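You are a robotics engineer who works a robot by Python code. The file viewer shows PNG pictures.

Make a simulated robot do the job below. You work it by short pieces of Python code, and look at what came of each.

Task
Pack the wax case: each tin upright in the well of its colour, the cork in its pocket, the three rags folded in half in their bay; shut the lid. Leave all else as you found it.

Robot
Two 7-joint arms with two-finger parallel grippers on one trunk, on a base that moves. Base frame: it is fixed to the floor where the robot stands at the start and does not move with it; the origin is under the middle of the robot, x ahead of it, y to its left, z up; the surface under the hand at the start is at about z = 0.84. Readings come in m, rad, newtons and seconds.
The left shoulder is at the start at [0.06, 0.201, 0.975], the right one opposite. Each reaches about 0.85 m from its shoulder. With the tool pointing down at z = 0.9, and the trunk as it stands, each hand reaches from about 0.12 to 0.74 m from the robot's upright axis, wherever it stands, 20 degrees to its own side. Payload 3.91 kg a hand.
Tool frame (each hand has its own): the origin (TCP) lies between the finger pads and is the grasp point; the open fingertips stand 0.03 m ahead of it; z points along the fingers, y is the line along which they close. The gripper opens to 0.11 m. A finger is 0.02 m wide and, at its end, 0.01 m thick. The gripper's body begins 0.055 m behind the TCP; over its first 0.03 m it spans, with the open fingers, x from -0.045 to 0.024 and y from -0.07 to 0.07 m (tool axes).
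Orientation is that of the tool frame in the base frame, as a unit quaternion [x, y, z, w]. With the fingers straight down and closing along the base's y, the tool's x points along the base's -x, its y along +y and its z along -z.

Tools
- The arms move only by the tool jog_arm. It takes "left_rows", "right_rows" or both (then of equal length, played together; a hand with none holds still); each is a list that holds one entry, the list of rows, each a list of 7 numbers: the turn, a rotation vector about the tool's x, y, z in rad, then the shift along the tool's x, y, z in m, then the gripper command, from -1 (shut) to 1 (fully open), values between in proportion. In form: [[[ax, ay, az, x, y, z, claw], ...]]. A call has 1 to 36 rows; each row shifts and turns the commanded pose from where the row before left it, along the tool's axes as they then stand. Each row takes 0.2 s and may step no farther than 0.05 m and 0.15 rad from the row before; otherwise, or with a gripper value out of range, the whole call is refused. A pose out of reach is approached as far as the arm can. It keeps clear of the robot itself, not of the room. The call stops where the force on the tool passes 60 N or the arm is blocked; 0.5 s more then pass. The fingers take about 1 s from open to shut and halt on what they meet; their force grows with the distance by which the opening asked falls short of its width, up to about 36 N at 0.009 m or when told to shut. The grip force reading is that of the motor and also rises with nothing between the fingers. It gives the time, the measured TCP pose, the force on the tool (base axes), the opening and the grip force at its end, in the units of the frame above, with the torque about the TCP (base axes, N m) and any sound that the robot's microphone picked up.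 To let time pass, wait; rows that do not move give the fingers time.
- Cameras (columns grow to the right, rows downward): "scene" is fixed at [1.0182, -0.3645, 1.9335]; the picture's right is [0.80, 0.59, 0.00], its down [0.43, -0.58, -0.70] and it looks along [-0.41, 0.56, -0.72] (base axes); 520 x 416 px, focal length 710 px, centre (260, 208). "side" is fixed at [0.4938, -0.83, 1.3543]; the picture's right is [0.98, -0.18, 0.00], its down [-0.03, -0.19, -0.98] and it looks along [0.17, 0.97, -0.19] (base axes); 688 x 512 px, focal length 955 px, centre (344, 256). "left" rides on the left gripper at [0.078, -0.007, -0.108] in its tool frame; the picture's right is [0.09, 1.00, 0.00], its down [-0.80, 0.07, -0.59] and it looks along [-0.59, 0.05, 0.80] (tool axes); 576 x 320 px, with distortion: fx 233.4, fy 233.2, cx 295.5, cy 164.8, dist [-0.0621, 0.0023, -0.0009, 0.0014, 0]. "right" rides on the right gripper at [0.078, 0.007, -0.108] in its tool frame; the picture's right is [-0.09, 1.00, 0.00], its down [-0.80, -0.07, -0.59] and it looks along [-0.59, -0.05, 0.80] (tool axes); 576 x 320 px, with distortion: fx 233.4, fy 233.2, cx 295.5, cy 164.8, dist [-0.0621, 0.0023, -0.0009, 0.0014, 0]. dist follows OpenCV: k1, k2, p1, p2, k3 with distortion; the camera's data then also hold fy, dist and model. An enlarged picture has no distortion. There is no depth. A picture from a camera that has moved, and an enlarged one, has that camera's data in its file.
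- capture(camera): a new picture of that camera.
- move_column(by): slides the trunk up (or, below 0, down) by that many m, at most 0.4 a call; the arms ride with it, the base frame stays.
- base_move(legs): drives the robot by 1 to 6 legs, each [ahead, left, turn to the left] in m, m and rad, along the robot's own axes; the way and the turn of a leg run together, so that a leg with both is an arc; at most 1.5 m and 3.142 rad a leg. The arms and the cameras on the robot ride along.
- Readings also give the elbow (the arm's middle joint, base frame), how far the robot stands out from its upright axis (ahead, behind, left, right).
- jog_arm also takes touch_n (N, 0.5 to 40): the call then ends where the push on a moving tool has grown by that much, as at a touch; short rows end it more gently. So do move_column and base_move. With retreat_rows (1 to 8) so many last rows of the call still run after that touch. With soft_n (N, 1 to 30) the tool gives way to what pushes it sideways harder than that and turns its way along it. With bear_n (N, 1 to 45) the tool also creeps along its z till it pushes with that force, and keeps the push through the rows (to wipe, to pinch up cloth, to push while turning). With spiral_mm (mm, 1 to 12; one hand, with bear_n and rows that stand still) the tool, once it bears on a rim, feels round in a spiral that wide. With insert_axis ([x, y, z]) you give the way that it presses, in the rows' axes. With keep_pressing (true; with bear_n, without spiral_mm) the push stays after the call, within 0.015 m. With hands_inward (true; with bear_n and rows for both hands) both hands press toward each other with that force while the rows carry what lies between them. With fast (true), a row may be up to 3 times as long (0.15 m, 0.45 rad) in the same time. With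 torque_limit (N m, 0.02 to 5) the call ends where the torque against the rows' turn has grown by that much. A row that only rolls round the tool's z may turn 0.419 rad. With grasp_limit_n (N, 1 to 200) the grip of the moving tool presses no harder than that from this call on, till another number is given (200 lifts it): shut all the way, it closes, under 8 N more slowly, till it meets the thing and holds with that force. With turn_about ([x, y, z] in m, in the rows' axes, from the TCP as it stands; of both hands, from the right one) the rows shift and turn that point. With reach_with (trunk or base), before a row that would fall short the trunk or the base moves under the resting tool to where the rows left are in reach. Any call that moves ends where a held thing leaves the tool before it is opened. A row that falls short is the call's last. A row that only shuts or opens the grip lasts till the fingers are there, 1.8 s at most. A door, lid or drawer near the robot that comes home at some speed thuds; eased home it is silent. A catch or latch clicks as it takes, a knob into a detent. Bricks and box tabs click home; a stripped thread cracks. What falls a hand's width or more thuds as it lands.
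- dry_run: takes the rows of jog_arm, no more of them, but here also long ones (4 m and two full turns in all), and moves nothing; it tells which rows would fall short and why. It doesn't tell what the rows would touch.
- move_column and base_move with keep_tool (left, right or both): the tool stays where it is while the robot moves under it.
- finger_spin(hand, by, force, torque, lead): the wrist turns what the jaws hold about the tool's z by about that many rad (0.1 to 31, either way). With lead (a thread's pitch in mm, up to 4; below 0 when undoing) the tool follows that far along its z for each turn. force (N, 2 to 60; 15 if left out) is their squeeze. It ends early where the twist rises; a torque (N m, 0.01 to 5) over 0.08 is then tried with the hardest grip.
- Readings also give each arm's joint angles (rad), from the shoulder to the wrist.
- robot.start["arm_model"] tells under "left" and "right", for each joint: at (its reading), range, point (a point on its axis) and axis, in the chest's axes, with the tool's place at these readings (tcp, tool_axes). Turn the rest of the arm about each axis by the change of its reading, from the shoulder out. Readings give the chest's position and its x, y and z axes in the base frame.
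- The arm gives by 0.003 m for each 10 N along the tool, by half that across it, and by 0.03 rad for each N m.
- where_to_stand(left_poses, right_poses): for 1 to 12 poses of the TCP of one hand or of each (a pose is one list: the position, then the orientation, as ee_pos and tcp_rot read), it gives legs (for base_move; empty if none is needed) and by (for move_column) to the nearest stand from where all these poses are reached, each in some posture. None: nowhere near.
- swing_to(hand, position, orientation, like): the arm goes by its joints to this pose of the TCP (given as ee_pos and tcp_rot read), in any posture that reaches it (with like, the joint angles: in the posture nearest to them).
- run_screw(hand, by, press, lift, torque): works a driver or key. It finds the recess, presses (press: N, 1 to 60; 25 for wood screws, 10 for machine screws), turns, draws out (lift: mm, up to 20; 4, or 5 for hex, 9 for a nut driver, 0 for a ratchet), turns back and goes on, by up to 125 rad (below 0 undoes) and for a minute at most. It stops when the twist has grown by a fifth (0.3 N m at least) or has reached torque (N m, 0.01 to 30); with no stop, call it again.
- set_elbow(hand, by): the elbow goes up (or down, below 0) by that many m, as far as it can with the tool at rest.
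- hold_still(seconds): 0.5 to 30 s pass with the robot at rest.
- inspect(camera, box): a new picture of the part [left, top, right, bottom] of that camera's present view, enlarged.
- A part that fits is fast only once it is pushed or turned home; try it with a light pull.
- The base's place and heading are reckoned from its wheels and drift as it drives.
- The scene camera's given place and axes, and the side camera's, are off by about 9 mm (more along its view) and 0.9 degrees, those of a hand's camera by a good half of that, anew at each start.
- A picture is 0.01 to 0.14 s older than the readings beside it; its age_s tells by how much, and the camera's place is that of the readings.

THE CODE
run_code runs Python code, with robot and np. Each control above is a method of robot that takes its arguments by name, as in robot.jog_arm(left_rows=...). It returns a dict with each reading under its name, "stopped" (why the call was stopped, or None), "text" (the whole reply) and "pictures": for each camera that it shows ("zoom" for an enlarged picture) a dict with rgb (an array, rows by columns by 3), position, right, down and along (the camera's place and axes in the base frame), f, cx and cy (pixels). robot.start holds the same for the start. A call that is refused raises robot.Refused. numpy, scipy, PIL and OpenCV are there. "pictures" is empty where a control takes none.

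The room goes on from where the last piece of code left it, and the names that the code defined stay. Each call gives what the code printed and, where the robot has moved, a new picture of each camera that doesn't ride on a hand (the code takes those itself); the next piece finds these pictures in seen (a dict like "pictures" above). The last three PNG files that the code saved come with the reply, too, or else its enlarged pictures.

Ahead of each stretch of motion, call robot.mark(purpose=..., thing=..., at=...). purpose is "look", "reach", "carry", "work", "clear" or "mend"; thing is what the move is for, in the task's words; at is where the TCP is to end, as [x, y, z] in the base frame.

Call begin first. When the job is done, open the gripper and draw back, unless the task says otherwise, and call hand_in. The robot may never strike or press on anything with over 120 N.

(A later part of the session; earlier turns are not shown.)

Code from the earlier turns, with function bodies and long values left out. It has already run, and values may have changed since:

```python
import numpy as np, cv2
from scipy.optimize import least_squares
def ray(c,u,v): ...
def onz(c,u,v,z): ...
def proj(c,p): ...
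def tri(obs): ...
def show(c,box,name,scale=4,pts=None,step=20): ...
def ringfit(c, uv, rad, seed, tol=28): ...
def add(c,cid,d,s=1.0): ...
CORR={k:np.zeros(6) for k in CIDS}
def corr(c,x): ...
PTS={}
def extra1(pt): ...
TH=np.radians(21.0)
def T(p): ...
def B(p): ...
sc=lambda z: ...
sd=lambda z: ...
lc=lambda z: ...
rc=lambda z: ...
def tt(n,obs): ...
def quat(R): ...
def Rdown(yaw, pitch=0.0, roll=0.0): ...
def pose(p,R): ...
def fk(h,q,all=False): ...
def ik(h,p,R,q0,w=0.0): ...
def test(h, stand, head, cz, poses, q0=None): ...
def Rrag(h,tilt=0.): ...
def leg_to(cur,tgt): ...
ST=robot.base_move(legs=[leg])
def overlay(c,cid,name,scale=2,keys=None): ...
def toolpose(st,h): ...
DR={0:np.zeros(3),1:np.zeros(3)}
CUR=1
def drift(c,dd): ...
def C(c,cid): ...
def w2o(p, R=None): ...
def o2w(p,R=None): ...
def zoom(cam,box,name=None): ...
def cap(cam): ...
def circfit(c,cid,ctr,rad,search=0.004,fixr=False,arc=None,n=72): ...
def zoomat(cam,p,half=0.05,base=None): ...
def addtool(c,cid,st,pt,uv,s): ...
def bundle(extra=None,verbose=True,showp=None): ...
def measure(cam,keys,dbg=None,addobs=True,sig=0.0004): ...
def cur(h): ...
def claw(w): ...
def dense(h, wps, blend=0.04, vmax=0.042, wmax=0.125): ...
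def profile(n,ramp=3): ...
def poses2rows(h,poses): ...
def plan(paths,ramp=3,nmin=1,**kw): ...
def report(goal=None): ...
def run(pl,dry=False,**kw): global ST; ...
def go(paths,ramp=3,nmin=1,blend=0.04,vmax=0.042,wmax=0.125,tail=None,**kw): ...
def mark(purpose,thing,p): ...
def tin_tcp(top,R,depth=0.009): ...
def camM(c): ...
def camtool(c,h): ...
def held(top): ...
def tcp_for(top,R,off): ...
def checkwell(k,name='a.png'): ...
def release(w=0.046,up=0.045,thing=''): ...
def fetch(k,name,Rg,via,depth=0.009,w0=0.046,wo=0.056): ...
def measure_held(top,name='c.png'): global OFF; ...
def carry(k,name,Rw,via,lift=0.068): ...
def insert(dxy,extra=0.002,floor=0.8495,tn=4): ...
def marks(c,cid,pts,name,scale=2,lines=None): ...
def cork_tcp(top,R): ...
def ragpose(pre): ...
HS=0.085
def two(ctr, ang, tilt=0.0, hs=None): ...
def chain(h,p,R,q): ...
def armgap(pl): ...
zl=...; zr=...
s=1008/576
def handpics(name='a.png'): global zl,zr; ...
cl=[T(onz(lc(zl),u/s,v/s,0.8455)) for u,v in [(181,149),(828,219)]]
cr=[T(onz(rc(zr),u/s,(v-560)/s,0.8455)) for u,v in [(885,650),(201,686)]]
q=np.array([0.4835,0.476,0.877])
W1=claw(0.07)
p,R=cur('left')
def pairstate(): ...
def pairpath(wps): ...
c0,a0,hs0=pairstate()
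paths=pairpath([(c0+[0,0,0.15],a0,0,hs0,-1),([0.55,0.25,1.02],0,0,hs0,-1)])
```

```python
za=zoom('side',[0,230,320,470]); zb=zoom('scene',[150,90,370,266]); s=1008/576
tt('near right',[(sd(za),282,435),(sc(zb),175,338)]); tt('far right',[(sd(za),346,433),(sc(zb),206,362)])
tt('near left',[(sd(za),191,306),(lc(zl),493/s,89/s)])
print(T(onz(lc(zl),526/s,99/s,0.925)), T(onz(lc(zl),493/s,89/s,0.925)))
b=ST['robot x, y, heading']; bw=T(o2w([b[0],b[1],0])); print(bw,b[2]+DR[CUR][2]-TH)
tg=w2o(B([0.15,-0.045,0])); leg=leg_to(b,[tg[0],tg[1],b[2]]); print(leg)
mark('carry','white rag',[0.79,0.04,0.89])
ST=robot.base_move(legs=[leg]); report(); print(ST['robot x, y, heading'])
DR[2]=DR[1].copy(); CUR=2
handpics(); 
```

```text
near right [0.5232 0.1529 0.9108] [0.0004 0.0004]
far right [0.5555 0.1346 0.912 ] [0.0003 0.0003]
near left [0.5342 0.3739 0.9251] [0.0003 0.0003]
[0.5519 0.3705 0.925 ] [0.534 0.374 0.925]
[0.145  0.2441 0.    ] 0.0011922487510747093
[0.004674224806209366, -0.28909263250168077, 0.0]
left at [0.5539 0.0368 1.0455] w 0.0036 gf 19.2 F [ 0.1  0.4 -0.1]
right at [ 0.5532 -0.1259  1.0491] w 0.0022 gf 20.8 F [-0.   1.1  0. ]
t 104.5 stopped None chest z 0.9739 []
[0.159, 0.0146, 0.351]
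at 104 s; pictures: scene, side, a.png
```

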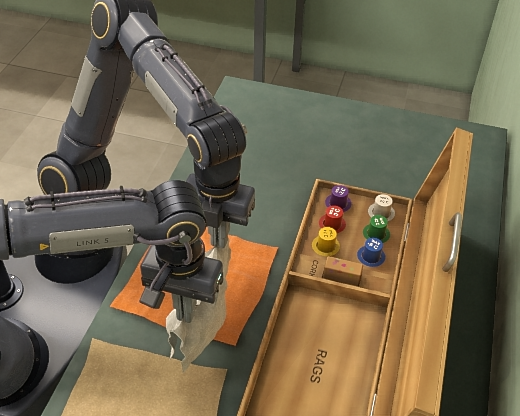

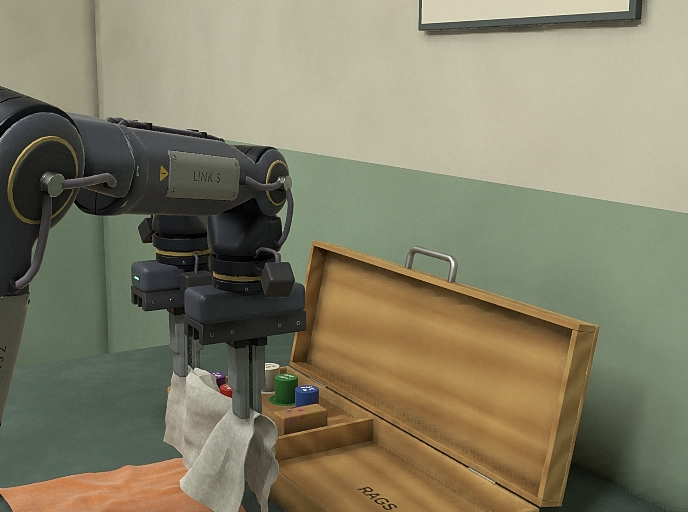

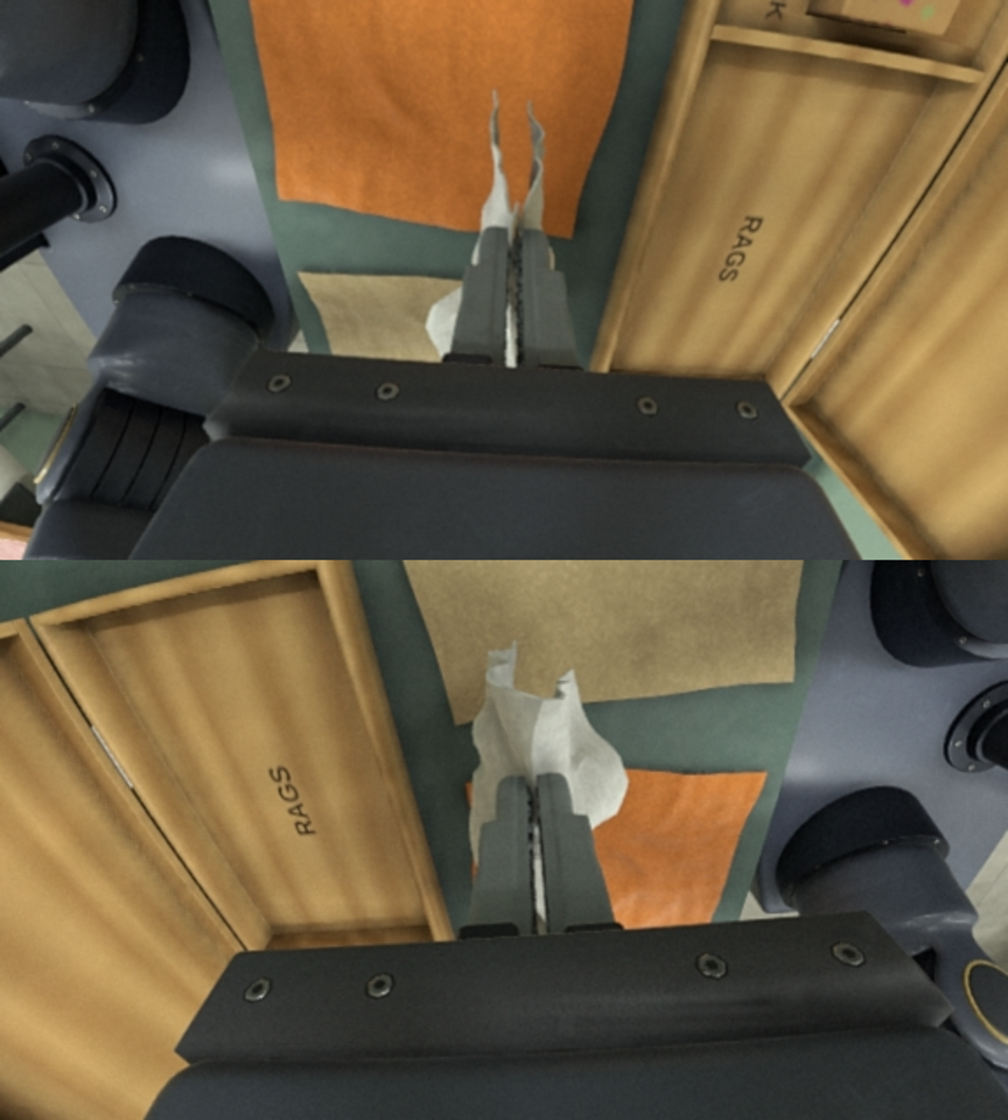

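```python
ob=[(zl,'left','O_nr',278,199),(zl,'left','O_fr',573,239),(zl,'left','T_nl',298,272),(zr,'right','T_nl',795,121),(zr,'right','T_fl',455,165),(zr,'right','O_nr',767,212),(zr,'right','O_fr',466,223)]
def f(dd): return np.concatenate([proj(drift(corr(c,CORR[h]),dd),PTS[k])-(np.array([u,v])+.5)/s+.5 for c,h,k,u,v in ob])
sol=least_squares(f,DR[2],x_scale=0.01); print(sol.x,DR[1],f(sol.x).round(1)); DR[2]=sol.x
report(); print(pairstate())
print('bay from left cam',[T(onz(lc(zl),u/s,v/s,0.881)) for u,v in [(712,40),(977,82),(612,372)]],'right',[T(onz(rc(zr),u/s,(v-560)/s,0.881)) for u,v in [(320,572),(45,627)]])
b=ST['robot x, y, heading']; print(T(o2w([b[0],b[1],0])))
```

```text
[-0.0042  0.0067  0.0111] [-0.0023  0.      0.0107] [ 0.   0.7 -1.6 -0.2 -0.5  0.5 -1.6  0.5  0.  -0.4  0.3  0.4 -0.2  0.2]
left at [0.5546 0.0436 1.0455] w 0.0036 gf 19.2 F [ 0.1  0.4 -0.1]
right at [ 0.554  -0.1191  1.0491] w 0.0022 gf 20.8 F [-0.   1.1  0. ]
t 104.5 stopped None chest z 0.9739 []
(array([ 0.5541, -0.0379,  1.0173]), np.float64(-0.0031408236293611635), np.float64(0.08148239830242716))
bay from left cam [array([0.6655, 0.1179, 0.881 ]), array([0.8538, 0.1201, 0.881 ]), array([ 0.6694, -0.1724,  0.881 ])] right [array([ 0.6623, -0.2004,  0.881 ]), array([ 0.856 , -0.2023,  0.881 ])]
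[ 0.155  -0.0419  0.    ]
at 104 s; pictures: none, as the robot has not moved
```

```python
c0,a0,hs0=pairstate(); VB=-0.042; A=0.11; hs=hs0+0.0005
paths=pairpath([([0.645,VB,0.965],A/2,0,hs,-1),([0.735,VB,0.922],A,0,hs,-1),([0.785,VB,0.888],A,0,hs,-1),([0.80,VB,0.864],A,0,hs,-1)])
go(paths,blend=0.04,vmax=0.02,dry=True)
mark('carry','white rag',paths['left'][-1][0])
go(paths,blend=0.04,vmax=0.02)
handpics(); zoom('side',[230,330,500,512],'b.png'); zoom('scene',[230,250,430,416],'c.png');
```

```text
18 rows every row is in reach
left at [0.7911 0.0385 0.8937] w 0.0036 gf 19.4 F [-0.2  0.1  0. ] err mm [ 0.1 -1.  -0.3] rot [ 0.004  0.001 -0.   ] q [-0.18  1.08  0.24  0.78 -0.56  1.44 -1.03]
right at [ 0.809  -0.1248  0.8944] w 0.0022 gf 21.1 F [0.3 0.6 0.9] err mm [ 0.  -1.3  0.4] rot [ 0.001 -0.002 -0.003] q [-0.3   1.14 -0.14  0.63 -0.21  1.45 -1.42]
t 109.2 stopped None chest z 0.974 []
at 109 s; pictures: scene, side, a.png, b.png, c.png
```

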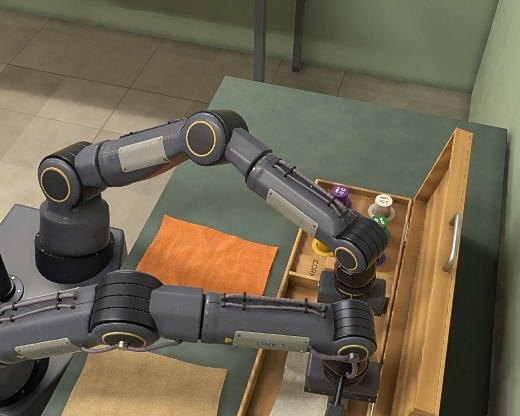

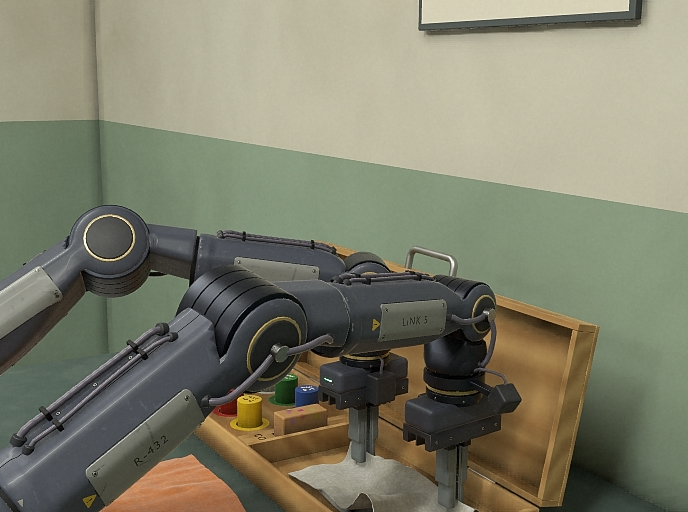

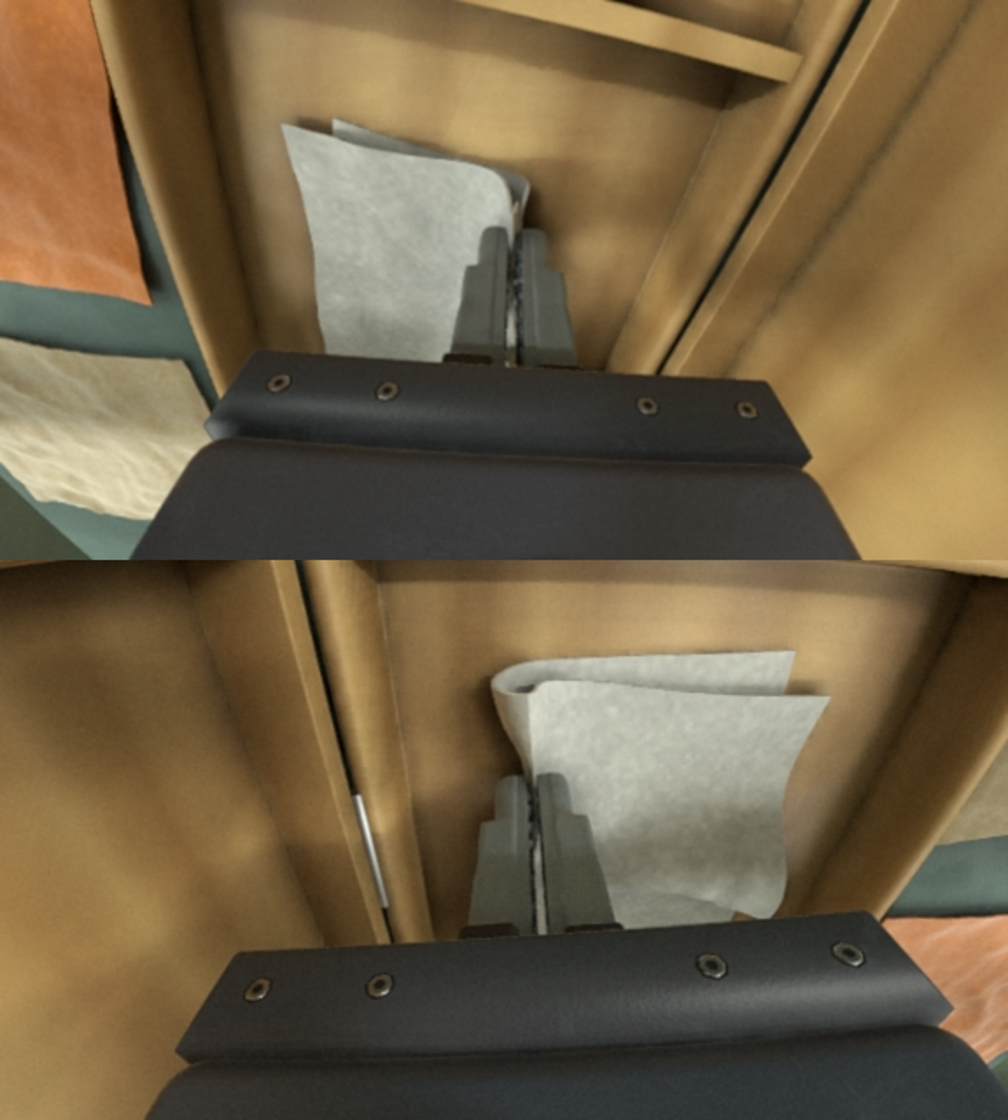

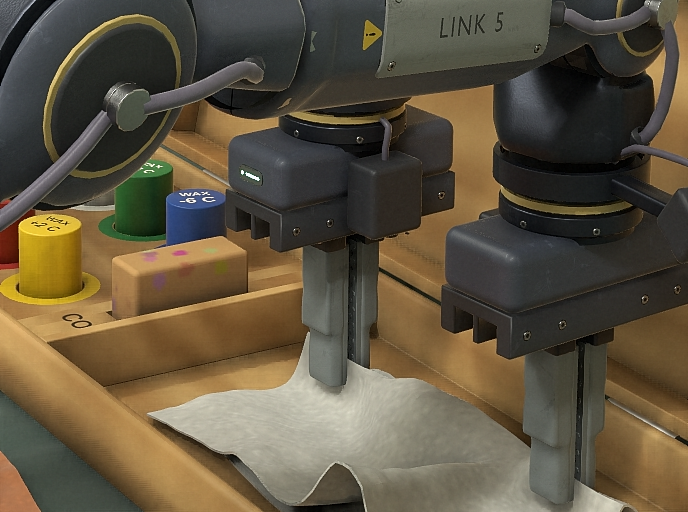

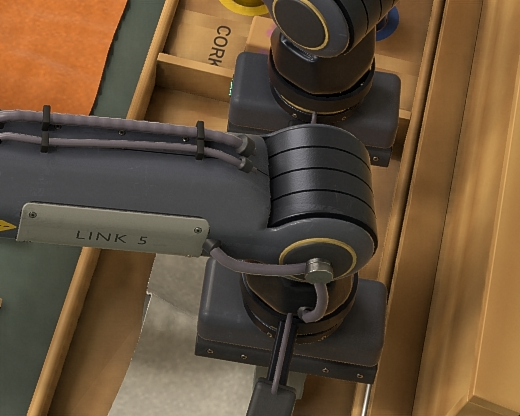

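```python
def letgo(sweep,thing,top=0.945,back=0.775):
    pl={}
    for h in ('left','right'):
        p,R=cur(h); sw=sweep[h]; g=claw(0.024)
        pl[h]=[(p+[0.002,0,0],R,g),(p+[0.006,0,0],R,g),(p+[0.012,0,0.001],R,g),(p+[0.012+(sw-0.012)*.5,0,0.005],R,g),(p+[0.012+(sw-0.012)*.9,0,0.013],R,g),(p+[sw,0,0.026],R,g),(p+[sw-0.006,0,0.045],R,g)]
        e=np.array([back,p[1],top+0.03]); q=pl[h][-1][0]
        pl[h]+=[(q+(e-q)*t,R,g) for t in (0.5,0.85,1)]
    mark('clear',thing,pl['left'][-1][0]); return pl
pl=letgo({'left':0.026,'right':0.014},'white rag'); run(pl,dry=True); run(pl)
handpics(); zoom('side',[230,330,500,512],'b.png'); zoom('scene',[230,250,430,416],'c.png');
```

```text
10 rows every row is in reach
left at [0.7755 0.0381 0.9745] w 0.0236 gf 0.1 F [ 0.   0.1 -0.1] err mm [ 0.5 -0.4 -0.5] rot [-0.001  0.002  0.003] q [-0.23  0.98  0.25  0.72 -0.53  1.6  -1.04]
right at [ 0.7754 -0.1243  0.9748] w 0.0241 gf 0.0 F [-0.2  0.5  0.8] err mm [ 0.4  0.5 -0.2] rot [0. 0. 0.] q [-0.37  0.97 -0.14  0.72 -0.22  1.55 -1.39]
t 111.8 stopped None chest z 0.9739 []
at 112 s; pictures: scene, side, a.png, b.png, c.png
```

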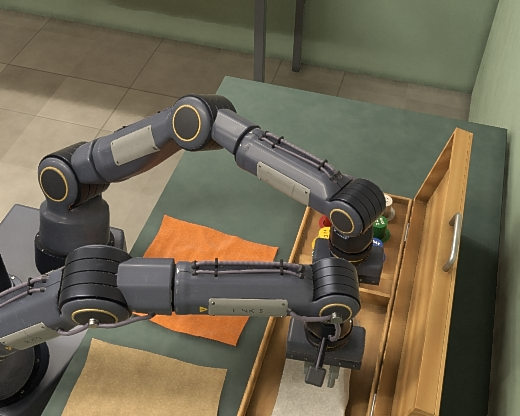

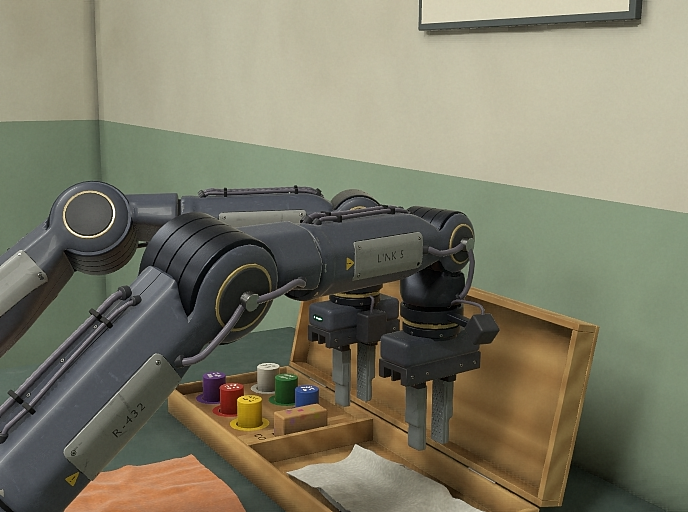

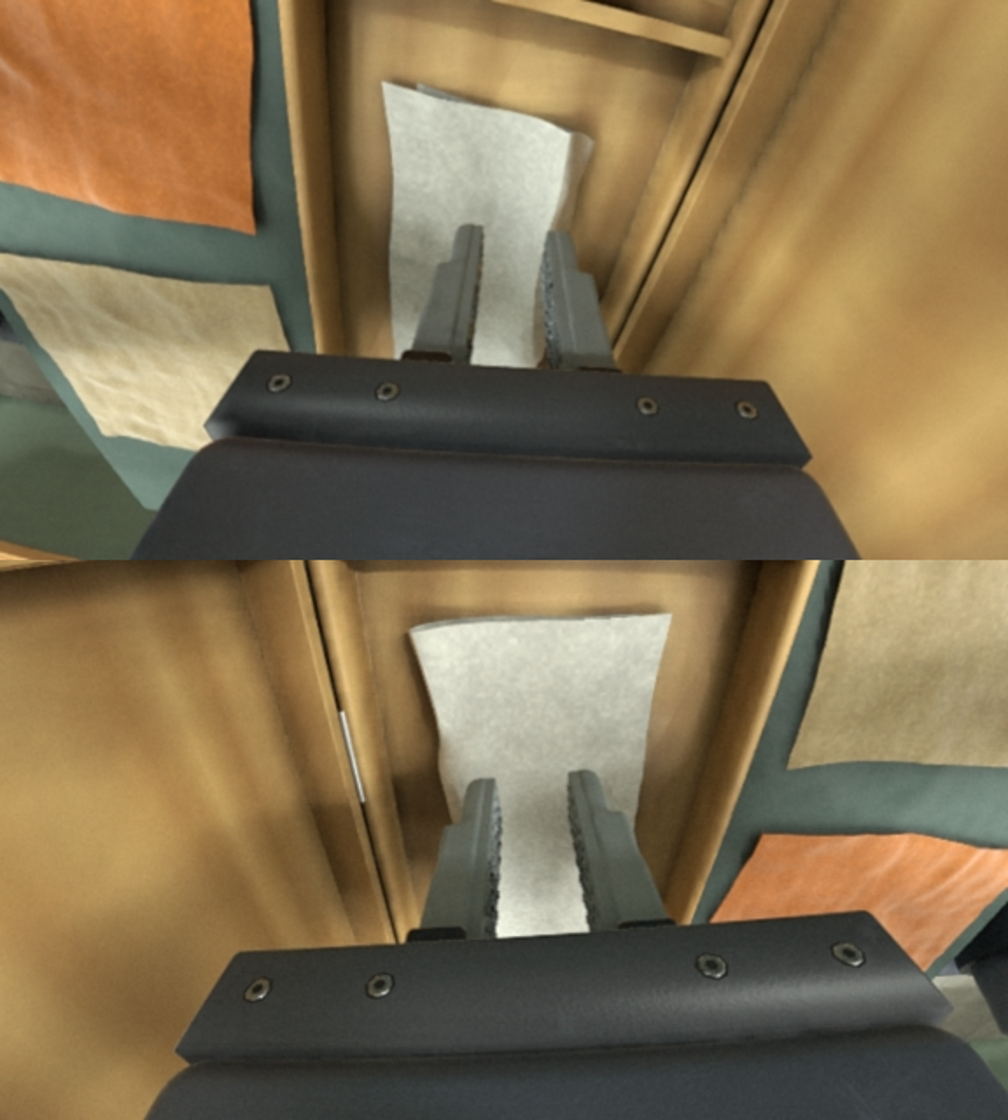

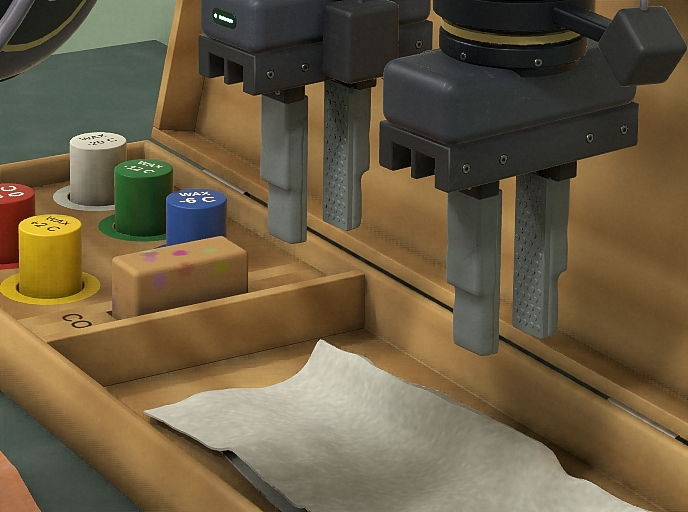

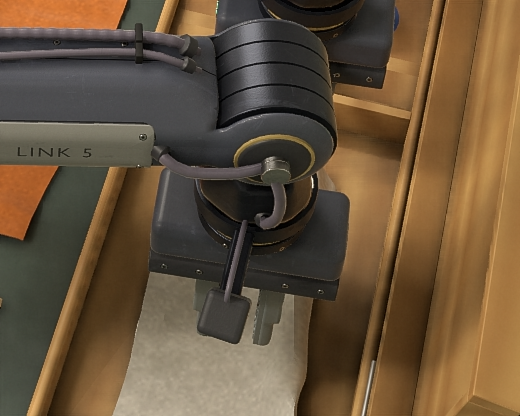

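```python
za=zoom('left',[190,20,370,120],'a.png'); zb=zoom('right',[215,10,405,115],'b.png')
for n,c,uv,z in [('top L',lc(zl),(382,81),0.858),('bot L',lc(zl),(418,84),0.853),('fold L ridge',lc(zl),(571,132),0.868),('fold L',lc(zl),(594,141),0.857),('top R',rc(zr),(671,54),0.858),('fold R',rc(zr),(410,72),0.86)]:
    print(n,T(onz(c,uv[0]/s,uv[1]/s,z)))
zs=zoom('side',[230,330,500,512])
tt('top L',[(lc(zl),382/s,81/s),(sd(zs),144,412)]); tt('ridge L',[(lc(zl),571/s,132/s),(sd(zs),321,340)])
```

```text
top L [0.6989 0.0729 0.858 ]
bot L [0.7165 0.0738 0.853 ]
fold L ridge [0.8001 0.069  0.868 ]
fold L [0.816  0.0642 0.857 ]
top R [ 0.7076 -0.1765  0.858 ]
fold R [ 0.8321 -0.167   0.86  ]
top L [0.6968 0.0718 0.8519] [0.0005 0.0005]
ridge L [0.7993 0.0697 0.87  ] [0.0004 0.0004]
at 112 s; pictures: a.png, b.png
```

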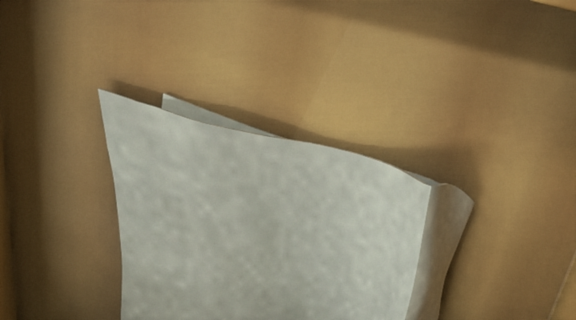

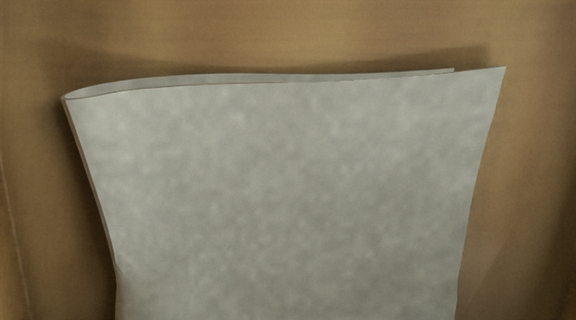

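```python
def reach_rag(pre,name,du=-0.005):
    ctr,ang=ragpose(pre); c0,a0,h0=pairstate(); tgt=np.array([ctr[0]+du,ctr[1],0.849])
    paths=pairpath([(tgt+[0.02,0,0.085],ang,0,HS,W1),(tgt,ang,0,HS,W1)])
    pl=plan(paths,blend=0.06); print(armgap(pl)); run(pl,dry=True)
    mark('reach',name,paths['left'][-1][0]); run(pl); return tgt,ang
tgt,ang=reach_rag('O','orange rag')
handpics(); zoom('side',[230,380,500,512],'b.png'); zoom('scene',[230,250,430,416],'c.png');
```

```text
[0.162 0.163 0.164 0.165 0.166 0.167 0.168 0.169 0.17  0.17  0.17  0.17 ]
12 rows every row is in reach
left at [0.4897 0.1742 0.8781] w 0.0685 gf 0.0 F [-0.3  0.1  0.1] err mm [ 1.1  1.7 -0.9] rot [-0.004 -0.005 -0.004] q [ 0.12  0.18  0.22  2.2  -0.52  0.87 -1.16]
right at [0.479  0.0029 0.8798] w 0.0691 gf 0.1 F [-0.1  0.6  0.6] err mm [-1.1  0.2  0.8] rot [-0.001 -0.003  0.003] q [-0.92  0.62 -0.16  1.91 -0.21  0.87 -0.6 ]
t 115.3 stopped None chest z 0.9743 []
at 115 s; pictures: scene, side, a.png, b.png, c.png
```

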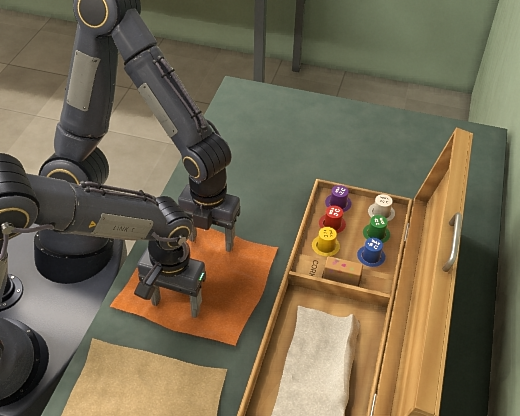

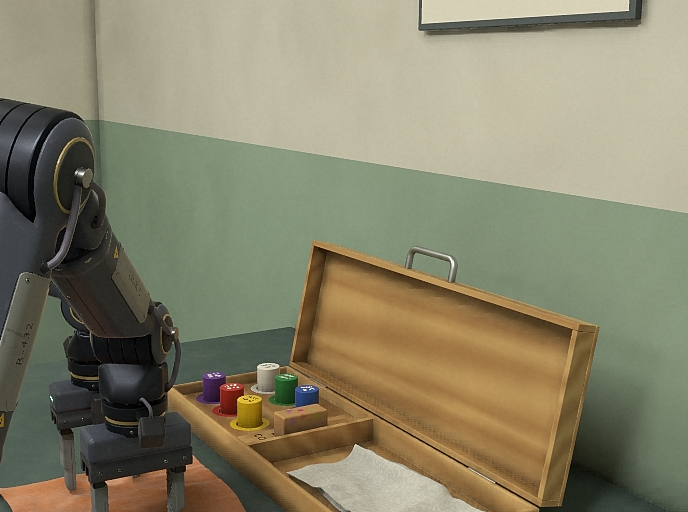

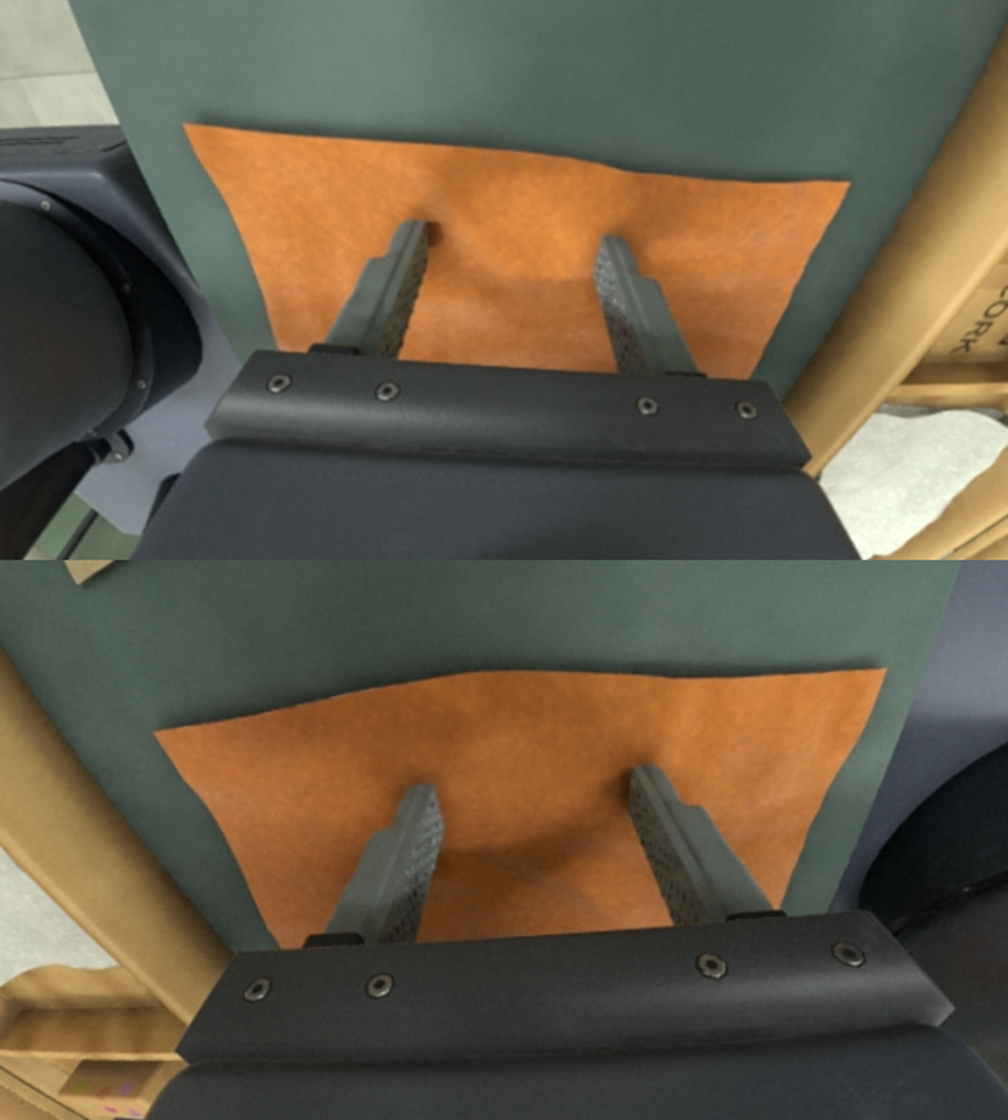

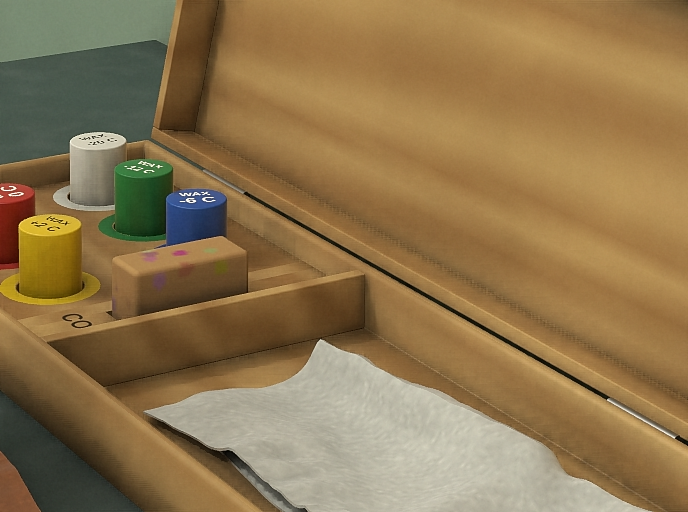

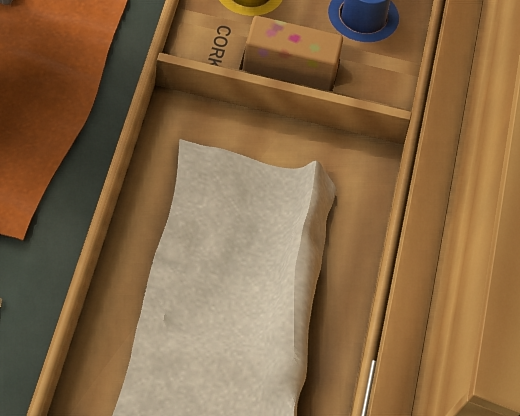

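```python
def pinch(uvl,uvr,name,du=-0.005):
    cl=[T(onz(lc(zl),u/s,v/s,0.8455)) for u,v in uvl]; cr=[T(onz(rc(zr),u/s,(v-560)/s,0.8455)) for u,v in uvr]
    ml,mr=np.mean(cl,0),np.mean(cr,0); print(cl,cr); pl={}
    for h in ('left','right'):
        p,R=cur(h); t=(p[1]-mr[1])/(ml[1]-mr[1]); mu=mr[0]+t*(ml[0]-mr[0]); print(h,p,'midline u',mu)
        assert abs(mu+du-p[0])<0.008
        q=np.array([mu+du,p[1],0.875]); pl[h]=[(q,R,W1)]*4+[(q,R,-1)]
    mark('work',name,pl['left'][-1][0]-[0,0,0.0035])
    run(pl,bear_n=8,grasp_limit_n=25)
pinch([(183,123),(851,183)],[(887,668),(154,731)],'orange rag')
handpics(); zoom('scene',[100,200,300,360],'b.png');
```

```text
[array([0.3709, 0.2213, 0.8455]), array([0.6208, 0.2067, 0.8455])] [array([ 0.3575, -0.0275,  0.8455]), array([ 0.6096, -0.0419,  0.8455])]
left [0.4897 0.1742 0.8781] midline u 0.4938682335585402
right [0.479  0.0029 0.8798] midline u 0.485387983247141
left at [0.4877 0.1735 0.8713] w 0.0022 gf 21.5 F [-2.8  1.2  7.9] err mm [-1.1 -0.8 -3.7] rot [0.006 0.002 0.   ] q [ 0.11  0.2   0.22  2.22 -0.54  0.84 -1.13]
right at [0.4802 0.0035 0.8715] w 0.003 gf 22.8 F [-1.1  1.   6.8] err mm [-0.2  0.5 -3.5] rot [0. 0. 0.] q [-0.91  0.65 -0.16  1.91 -0.21  0.84 -0.6 ]
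t 120.3 stopped None chest z 0.9743 []
at 120 s; pictures: scene, side, a.png, b.png
```

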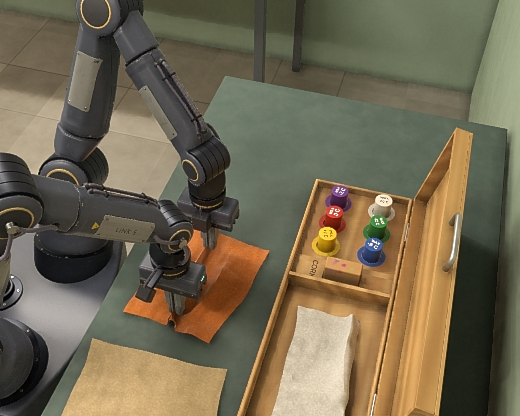

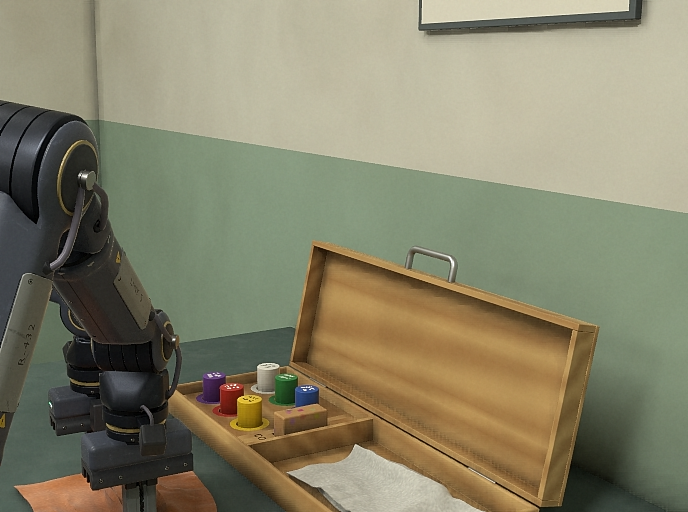

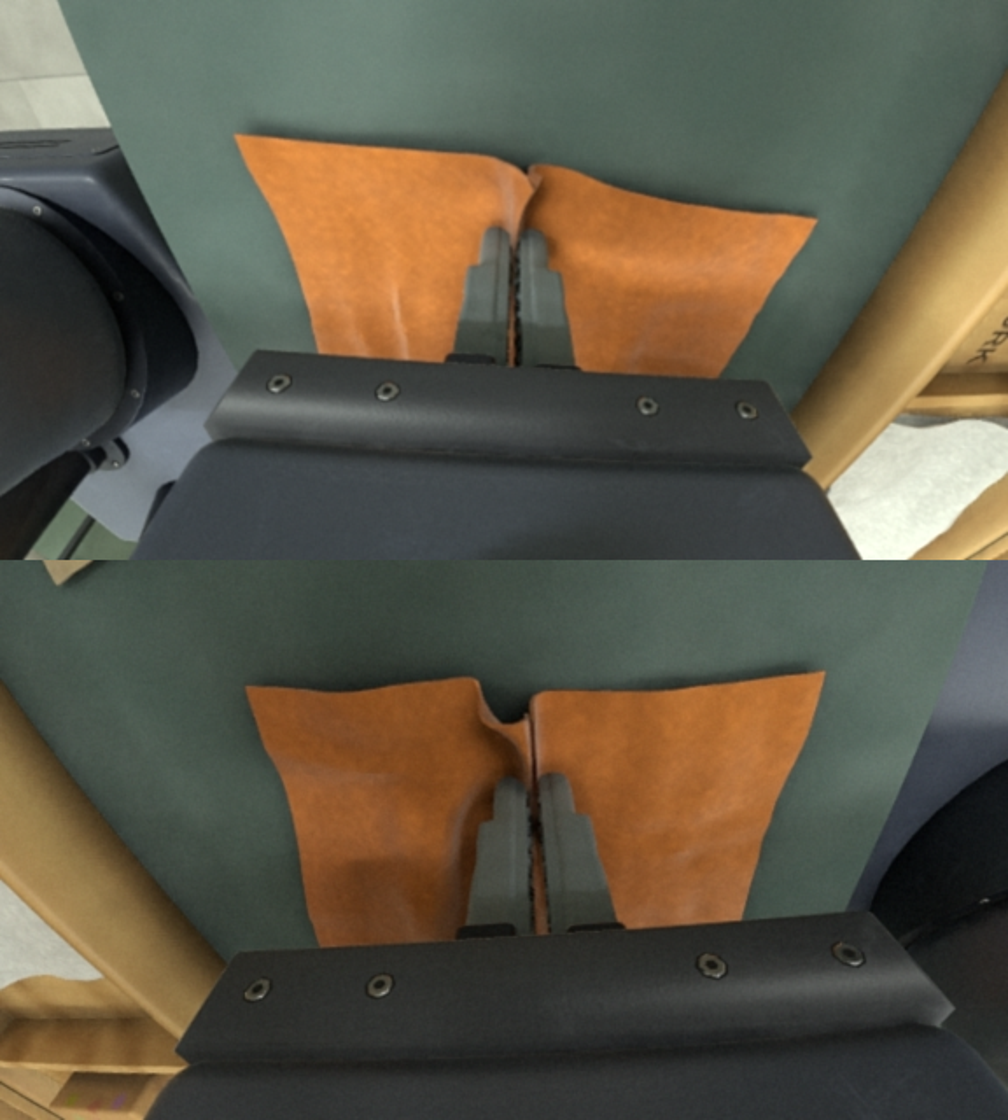

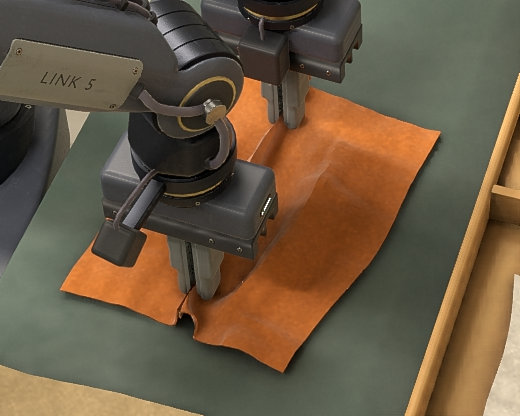

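```python
print([T(onz(lc(zl),u/s,v/s,0.8455)) for u,v in [(234,134),(818,219)]],[T(onz(rc(zr),u/s,(v-560)/s,0.8455)) for u,v in [(826,671),(246,686)]])
c0,a0,hs0=pairstate(); print(c0,a0,hs0)
paths=pairpath([(c0+[0,0,0.15],a0,0,hs0,-1),([0.585,VB,0.995],0,0,hs0,-1)])
mark('carry','orange rag',[0.79,0.04,0.90])
go(paths,blend=0.05,vmax=0.025)
handpics(); za=zoom('side',[110,330,350,512],'b.png'); zb=zoom('scene',[120,250,330,416],'c.png');
```

```text
[array([0.3912, 0.2189, 0.8455]), array([0.6063, 0.1936, 0.8455])] [array([ 0.3853, -0.0306,  0.8455]), array([ 0.5622, -0.051 ,  0.8455])]
[0.484  0.0885 0.8414] -0.044318095468704126 0.08512764947414454
left at [0.5855 0.044  1.022 ] w 0.0022 gf 21.1 F [ 0.  -0.4 -0.2] err mm [ 0.5  0.8 -3. ] rot [-0.004  0.002 -0.004] q [-0.2   0.41  0.39  1.56 -0.45  1.42 -0.88]
right at [ 0.5862 -0.1284  1.0214] w 0.003 gf 21.4 F [0.  0.6 0.5] err mm [ 1.2 -1.2 -3.6] rot [ 0.001  0.006 -0.004] q [-0.63  0.4  -0.2   1.55 -0.24  1.36 -1.06]
t 124.5 stopped None chest z 0.9743 []
at 125 s; pictures: scene, side, a.png, b.png, c.png
```

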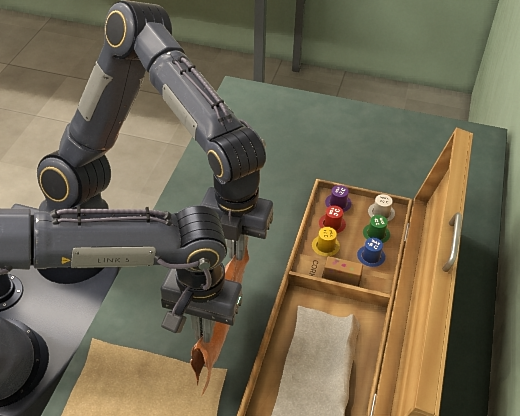

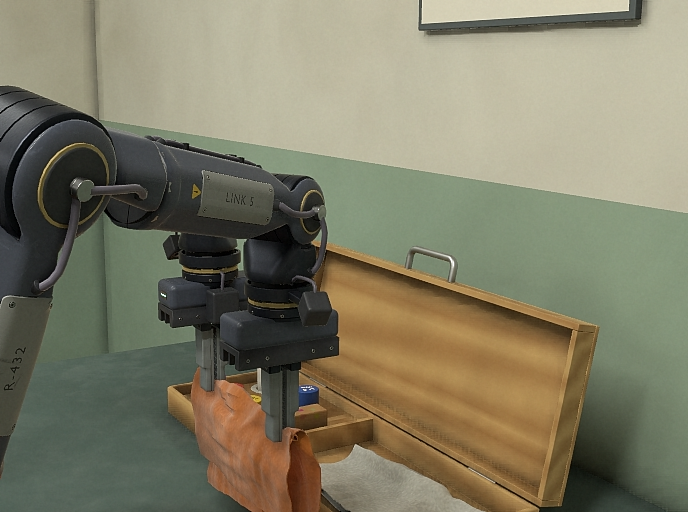

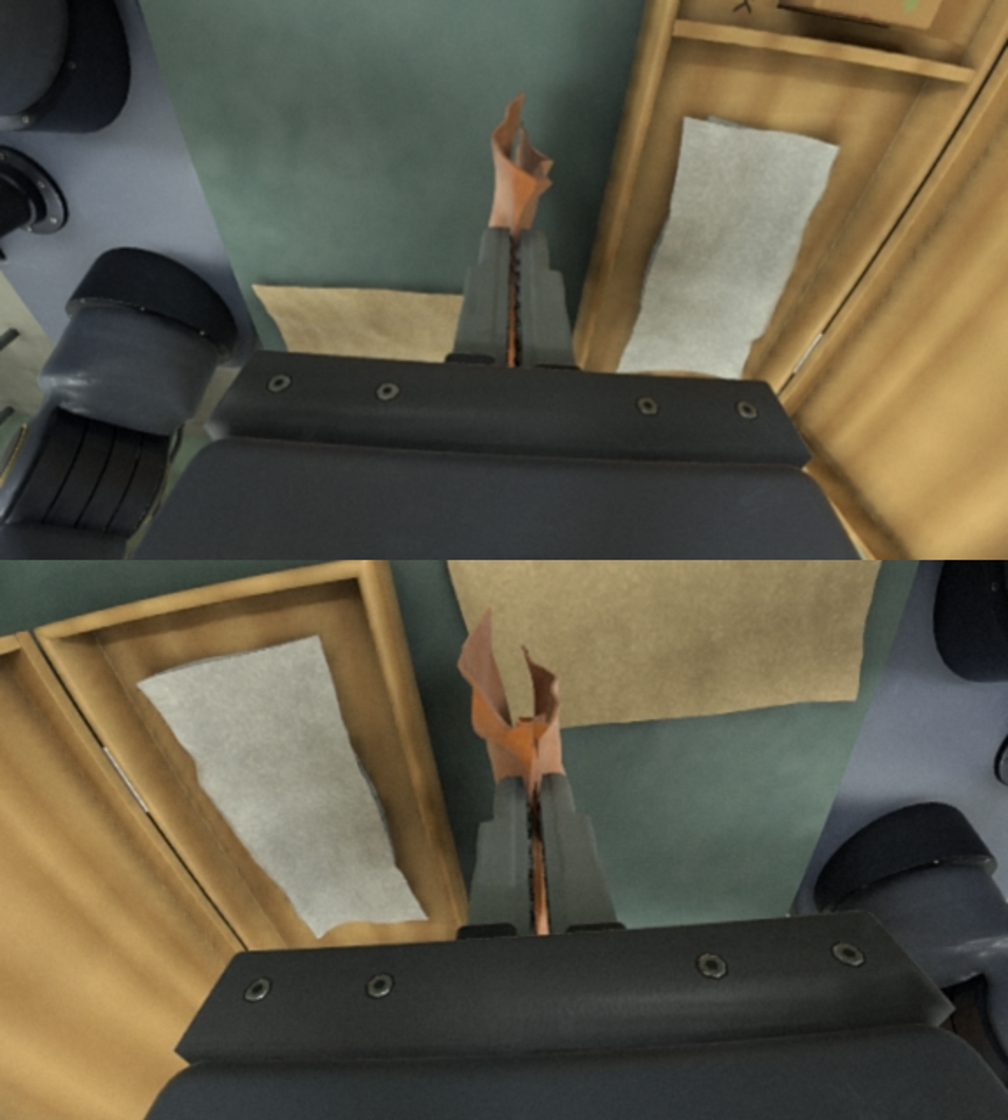

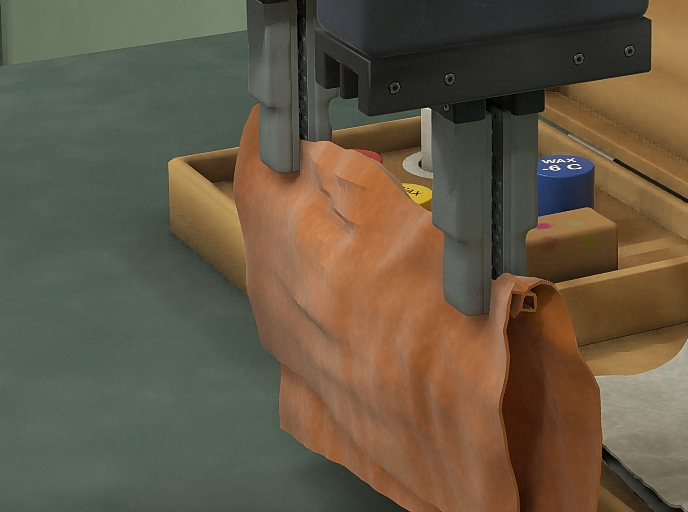

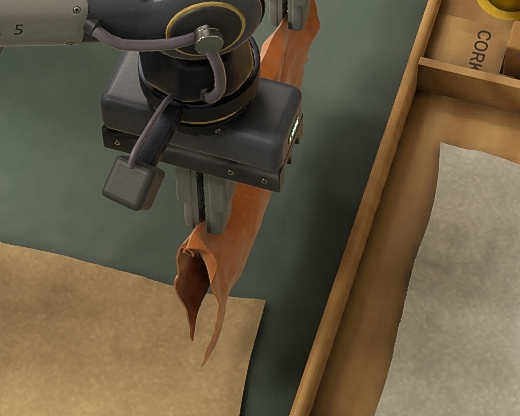

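```python
tt('near right',[(rc(zr),523/s,85/s),(sc(zb),193,340)]); tt('far right',[(rc(zr),490/s,46/s),(sc(zb),204,366)])
z1=zoom('side',[245,400,345,480],'a.png'); z2=zoom('left',[250,45,350,140],'b.png'); z3=zoom('side',[170,370,300,512],'c.png')
```

```text
near right [ 0.583  -0.1647  0.8988] [0.0008 0.0008]
far right [ 0.5972 -0.1842  0.9055] [0.0003 0.0003]
at 125 s; pictures: a.png, b.png, c.png
```

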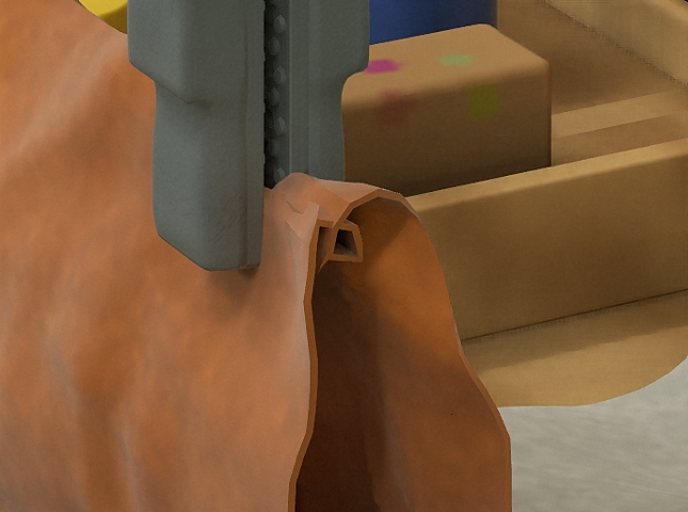

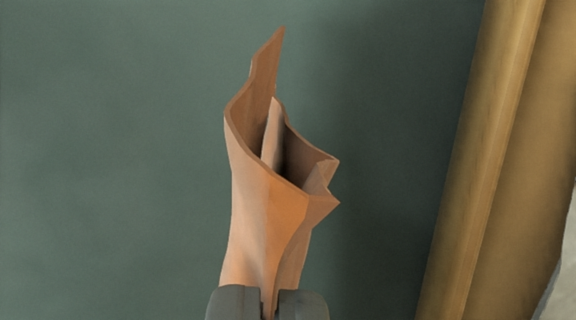

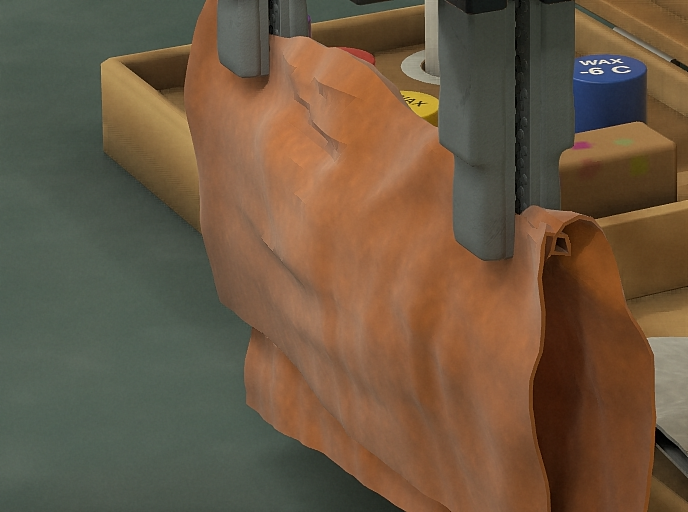

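```python
tt('near left',[(sd(z3),219,300),(lc(z2),284,25)]); tt('far left',[(sd(z3),246,404),(lc(z2),274,98)])
tt('far left alt',[(sd(z3),249,335),(lc(z2),274,98)])
print(pairstate())
z4=zoom('right',[250,15,335,130],'a.png'); z5=zoom('scene',[205,225,275,300],'b.png')
```

```text
near left [0.5866 0.0861 0.8966] [0.0009 0.0009]
far left [0.5853 0.059  0.87  ] [0.0018 0.0018]
far left alt [0.5868 0.0642 0.8919] [0.0003 0.0003]
(array([ 0.5857, -0.0422,  0.9917]), np.float64(0.0033937193249532977), np.float64(0.08608036598668976))
at 125 s; pictures: a.png, b.png
```

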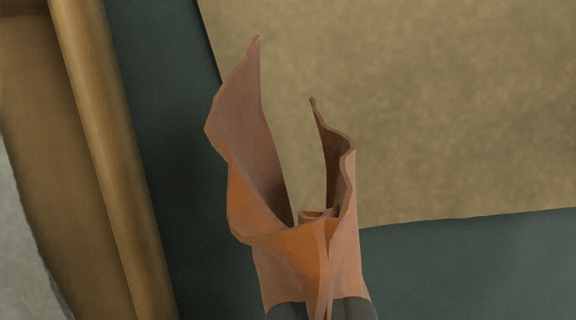

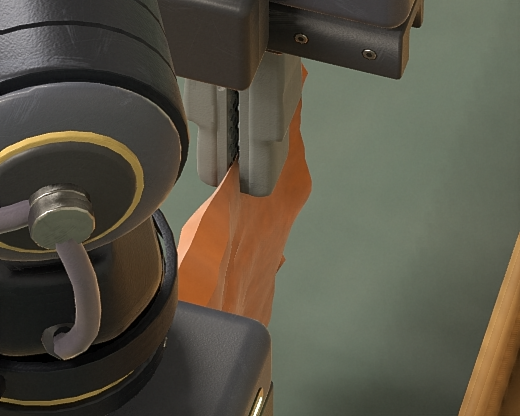

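```python
c0,a0,hs0=pairstate(); A=-0.06; hs=hs0
paths=pairpath([([0.655,VB,0.965],A/2,0,hs,-1),([0.735,VB,0.925],A,0,hs,-1),([0.785,VB,0.895],A,0,hs,-1),([0.797,VB,0.872],A,0,hs,-1)])
go(paths,blend=0.04,vmax=0.02,dry=True)
go(paths,blend=0.04,vmax=0.02)
handpics(); zoom('side',[260,400,520,512],'b.png');
```

```text
16 rows every row is in reach
left at [0.8032 0.0457 0.9028] w 0.0022 gf 22.0 F [-0.1 -1.1 -0.2] err mm [1.  1.8 0.8] rot [-0.003  0.001  0.011] q [-0.16  1.11  0.29  0.68 -0.59  1.49 -1.22]
right at [ 0.7921 -0.1273  0.9023] w 0.003 gf 22.1 F [-0.2  1.1  0.3] err mm [0.3 0.7 0.3] rot [0.002 0.001 0.003] q [-0.34  1.07 -0.21  0.76 -0.16  1.4  -1.26]
t 128.8 stopped None chest z 0.9741 []
at 129 s; pictures: scene, side, a.png, b.png
```

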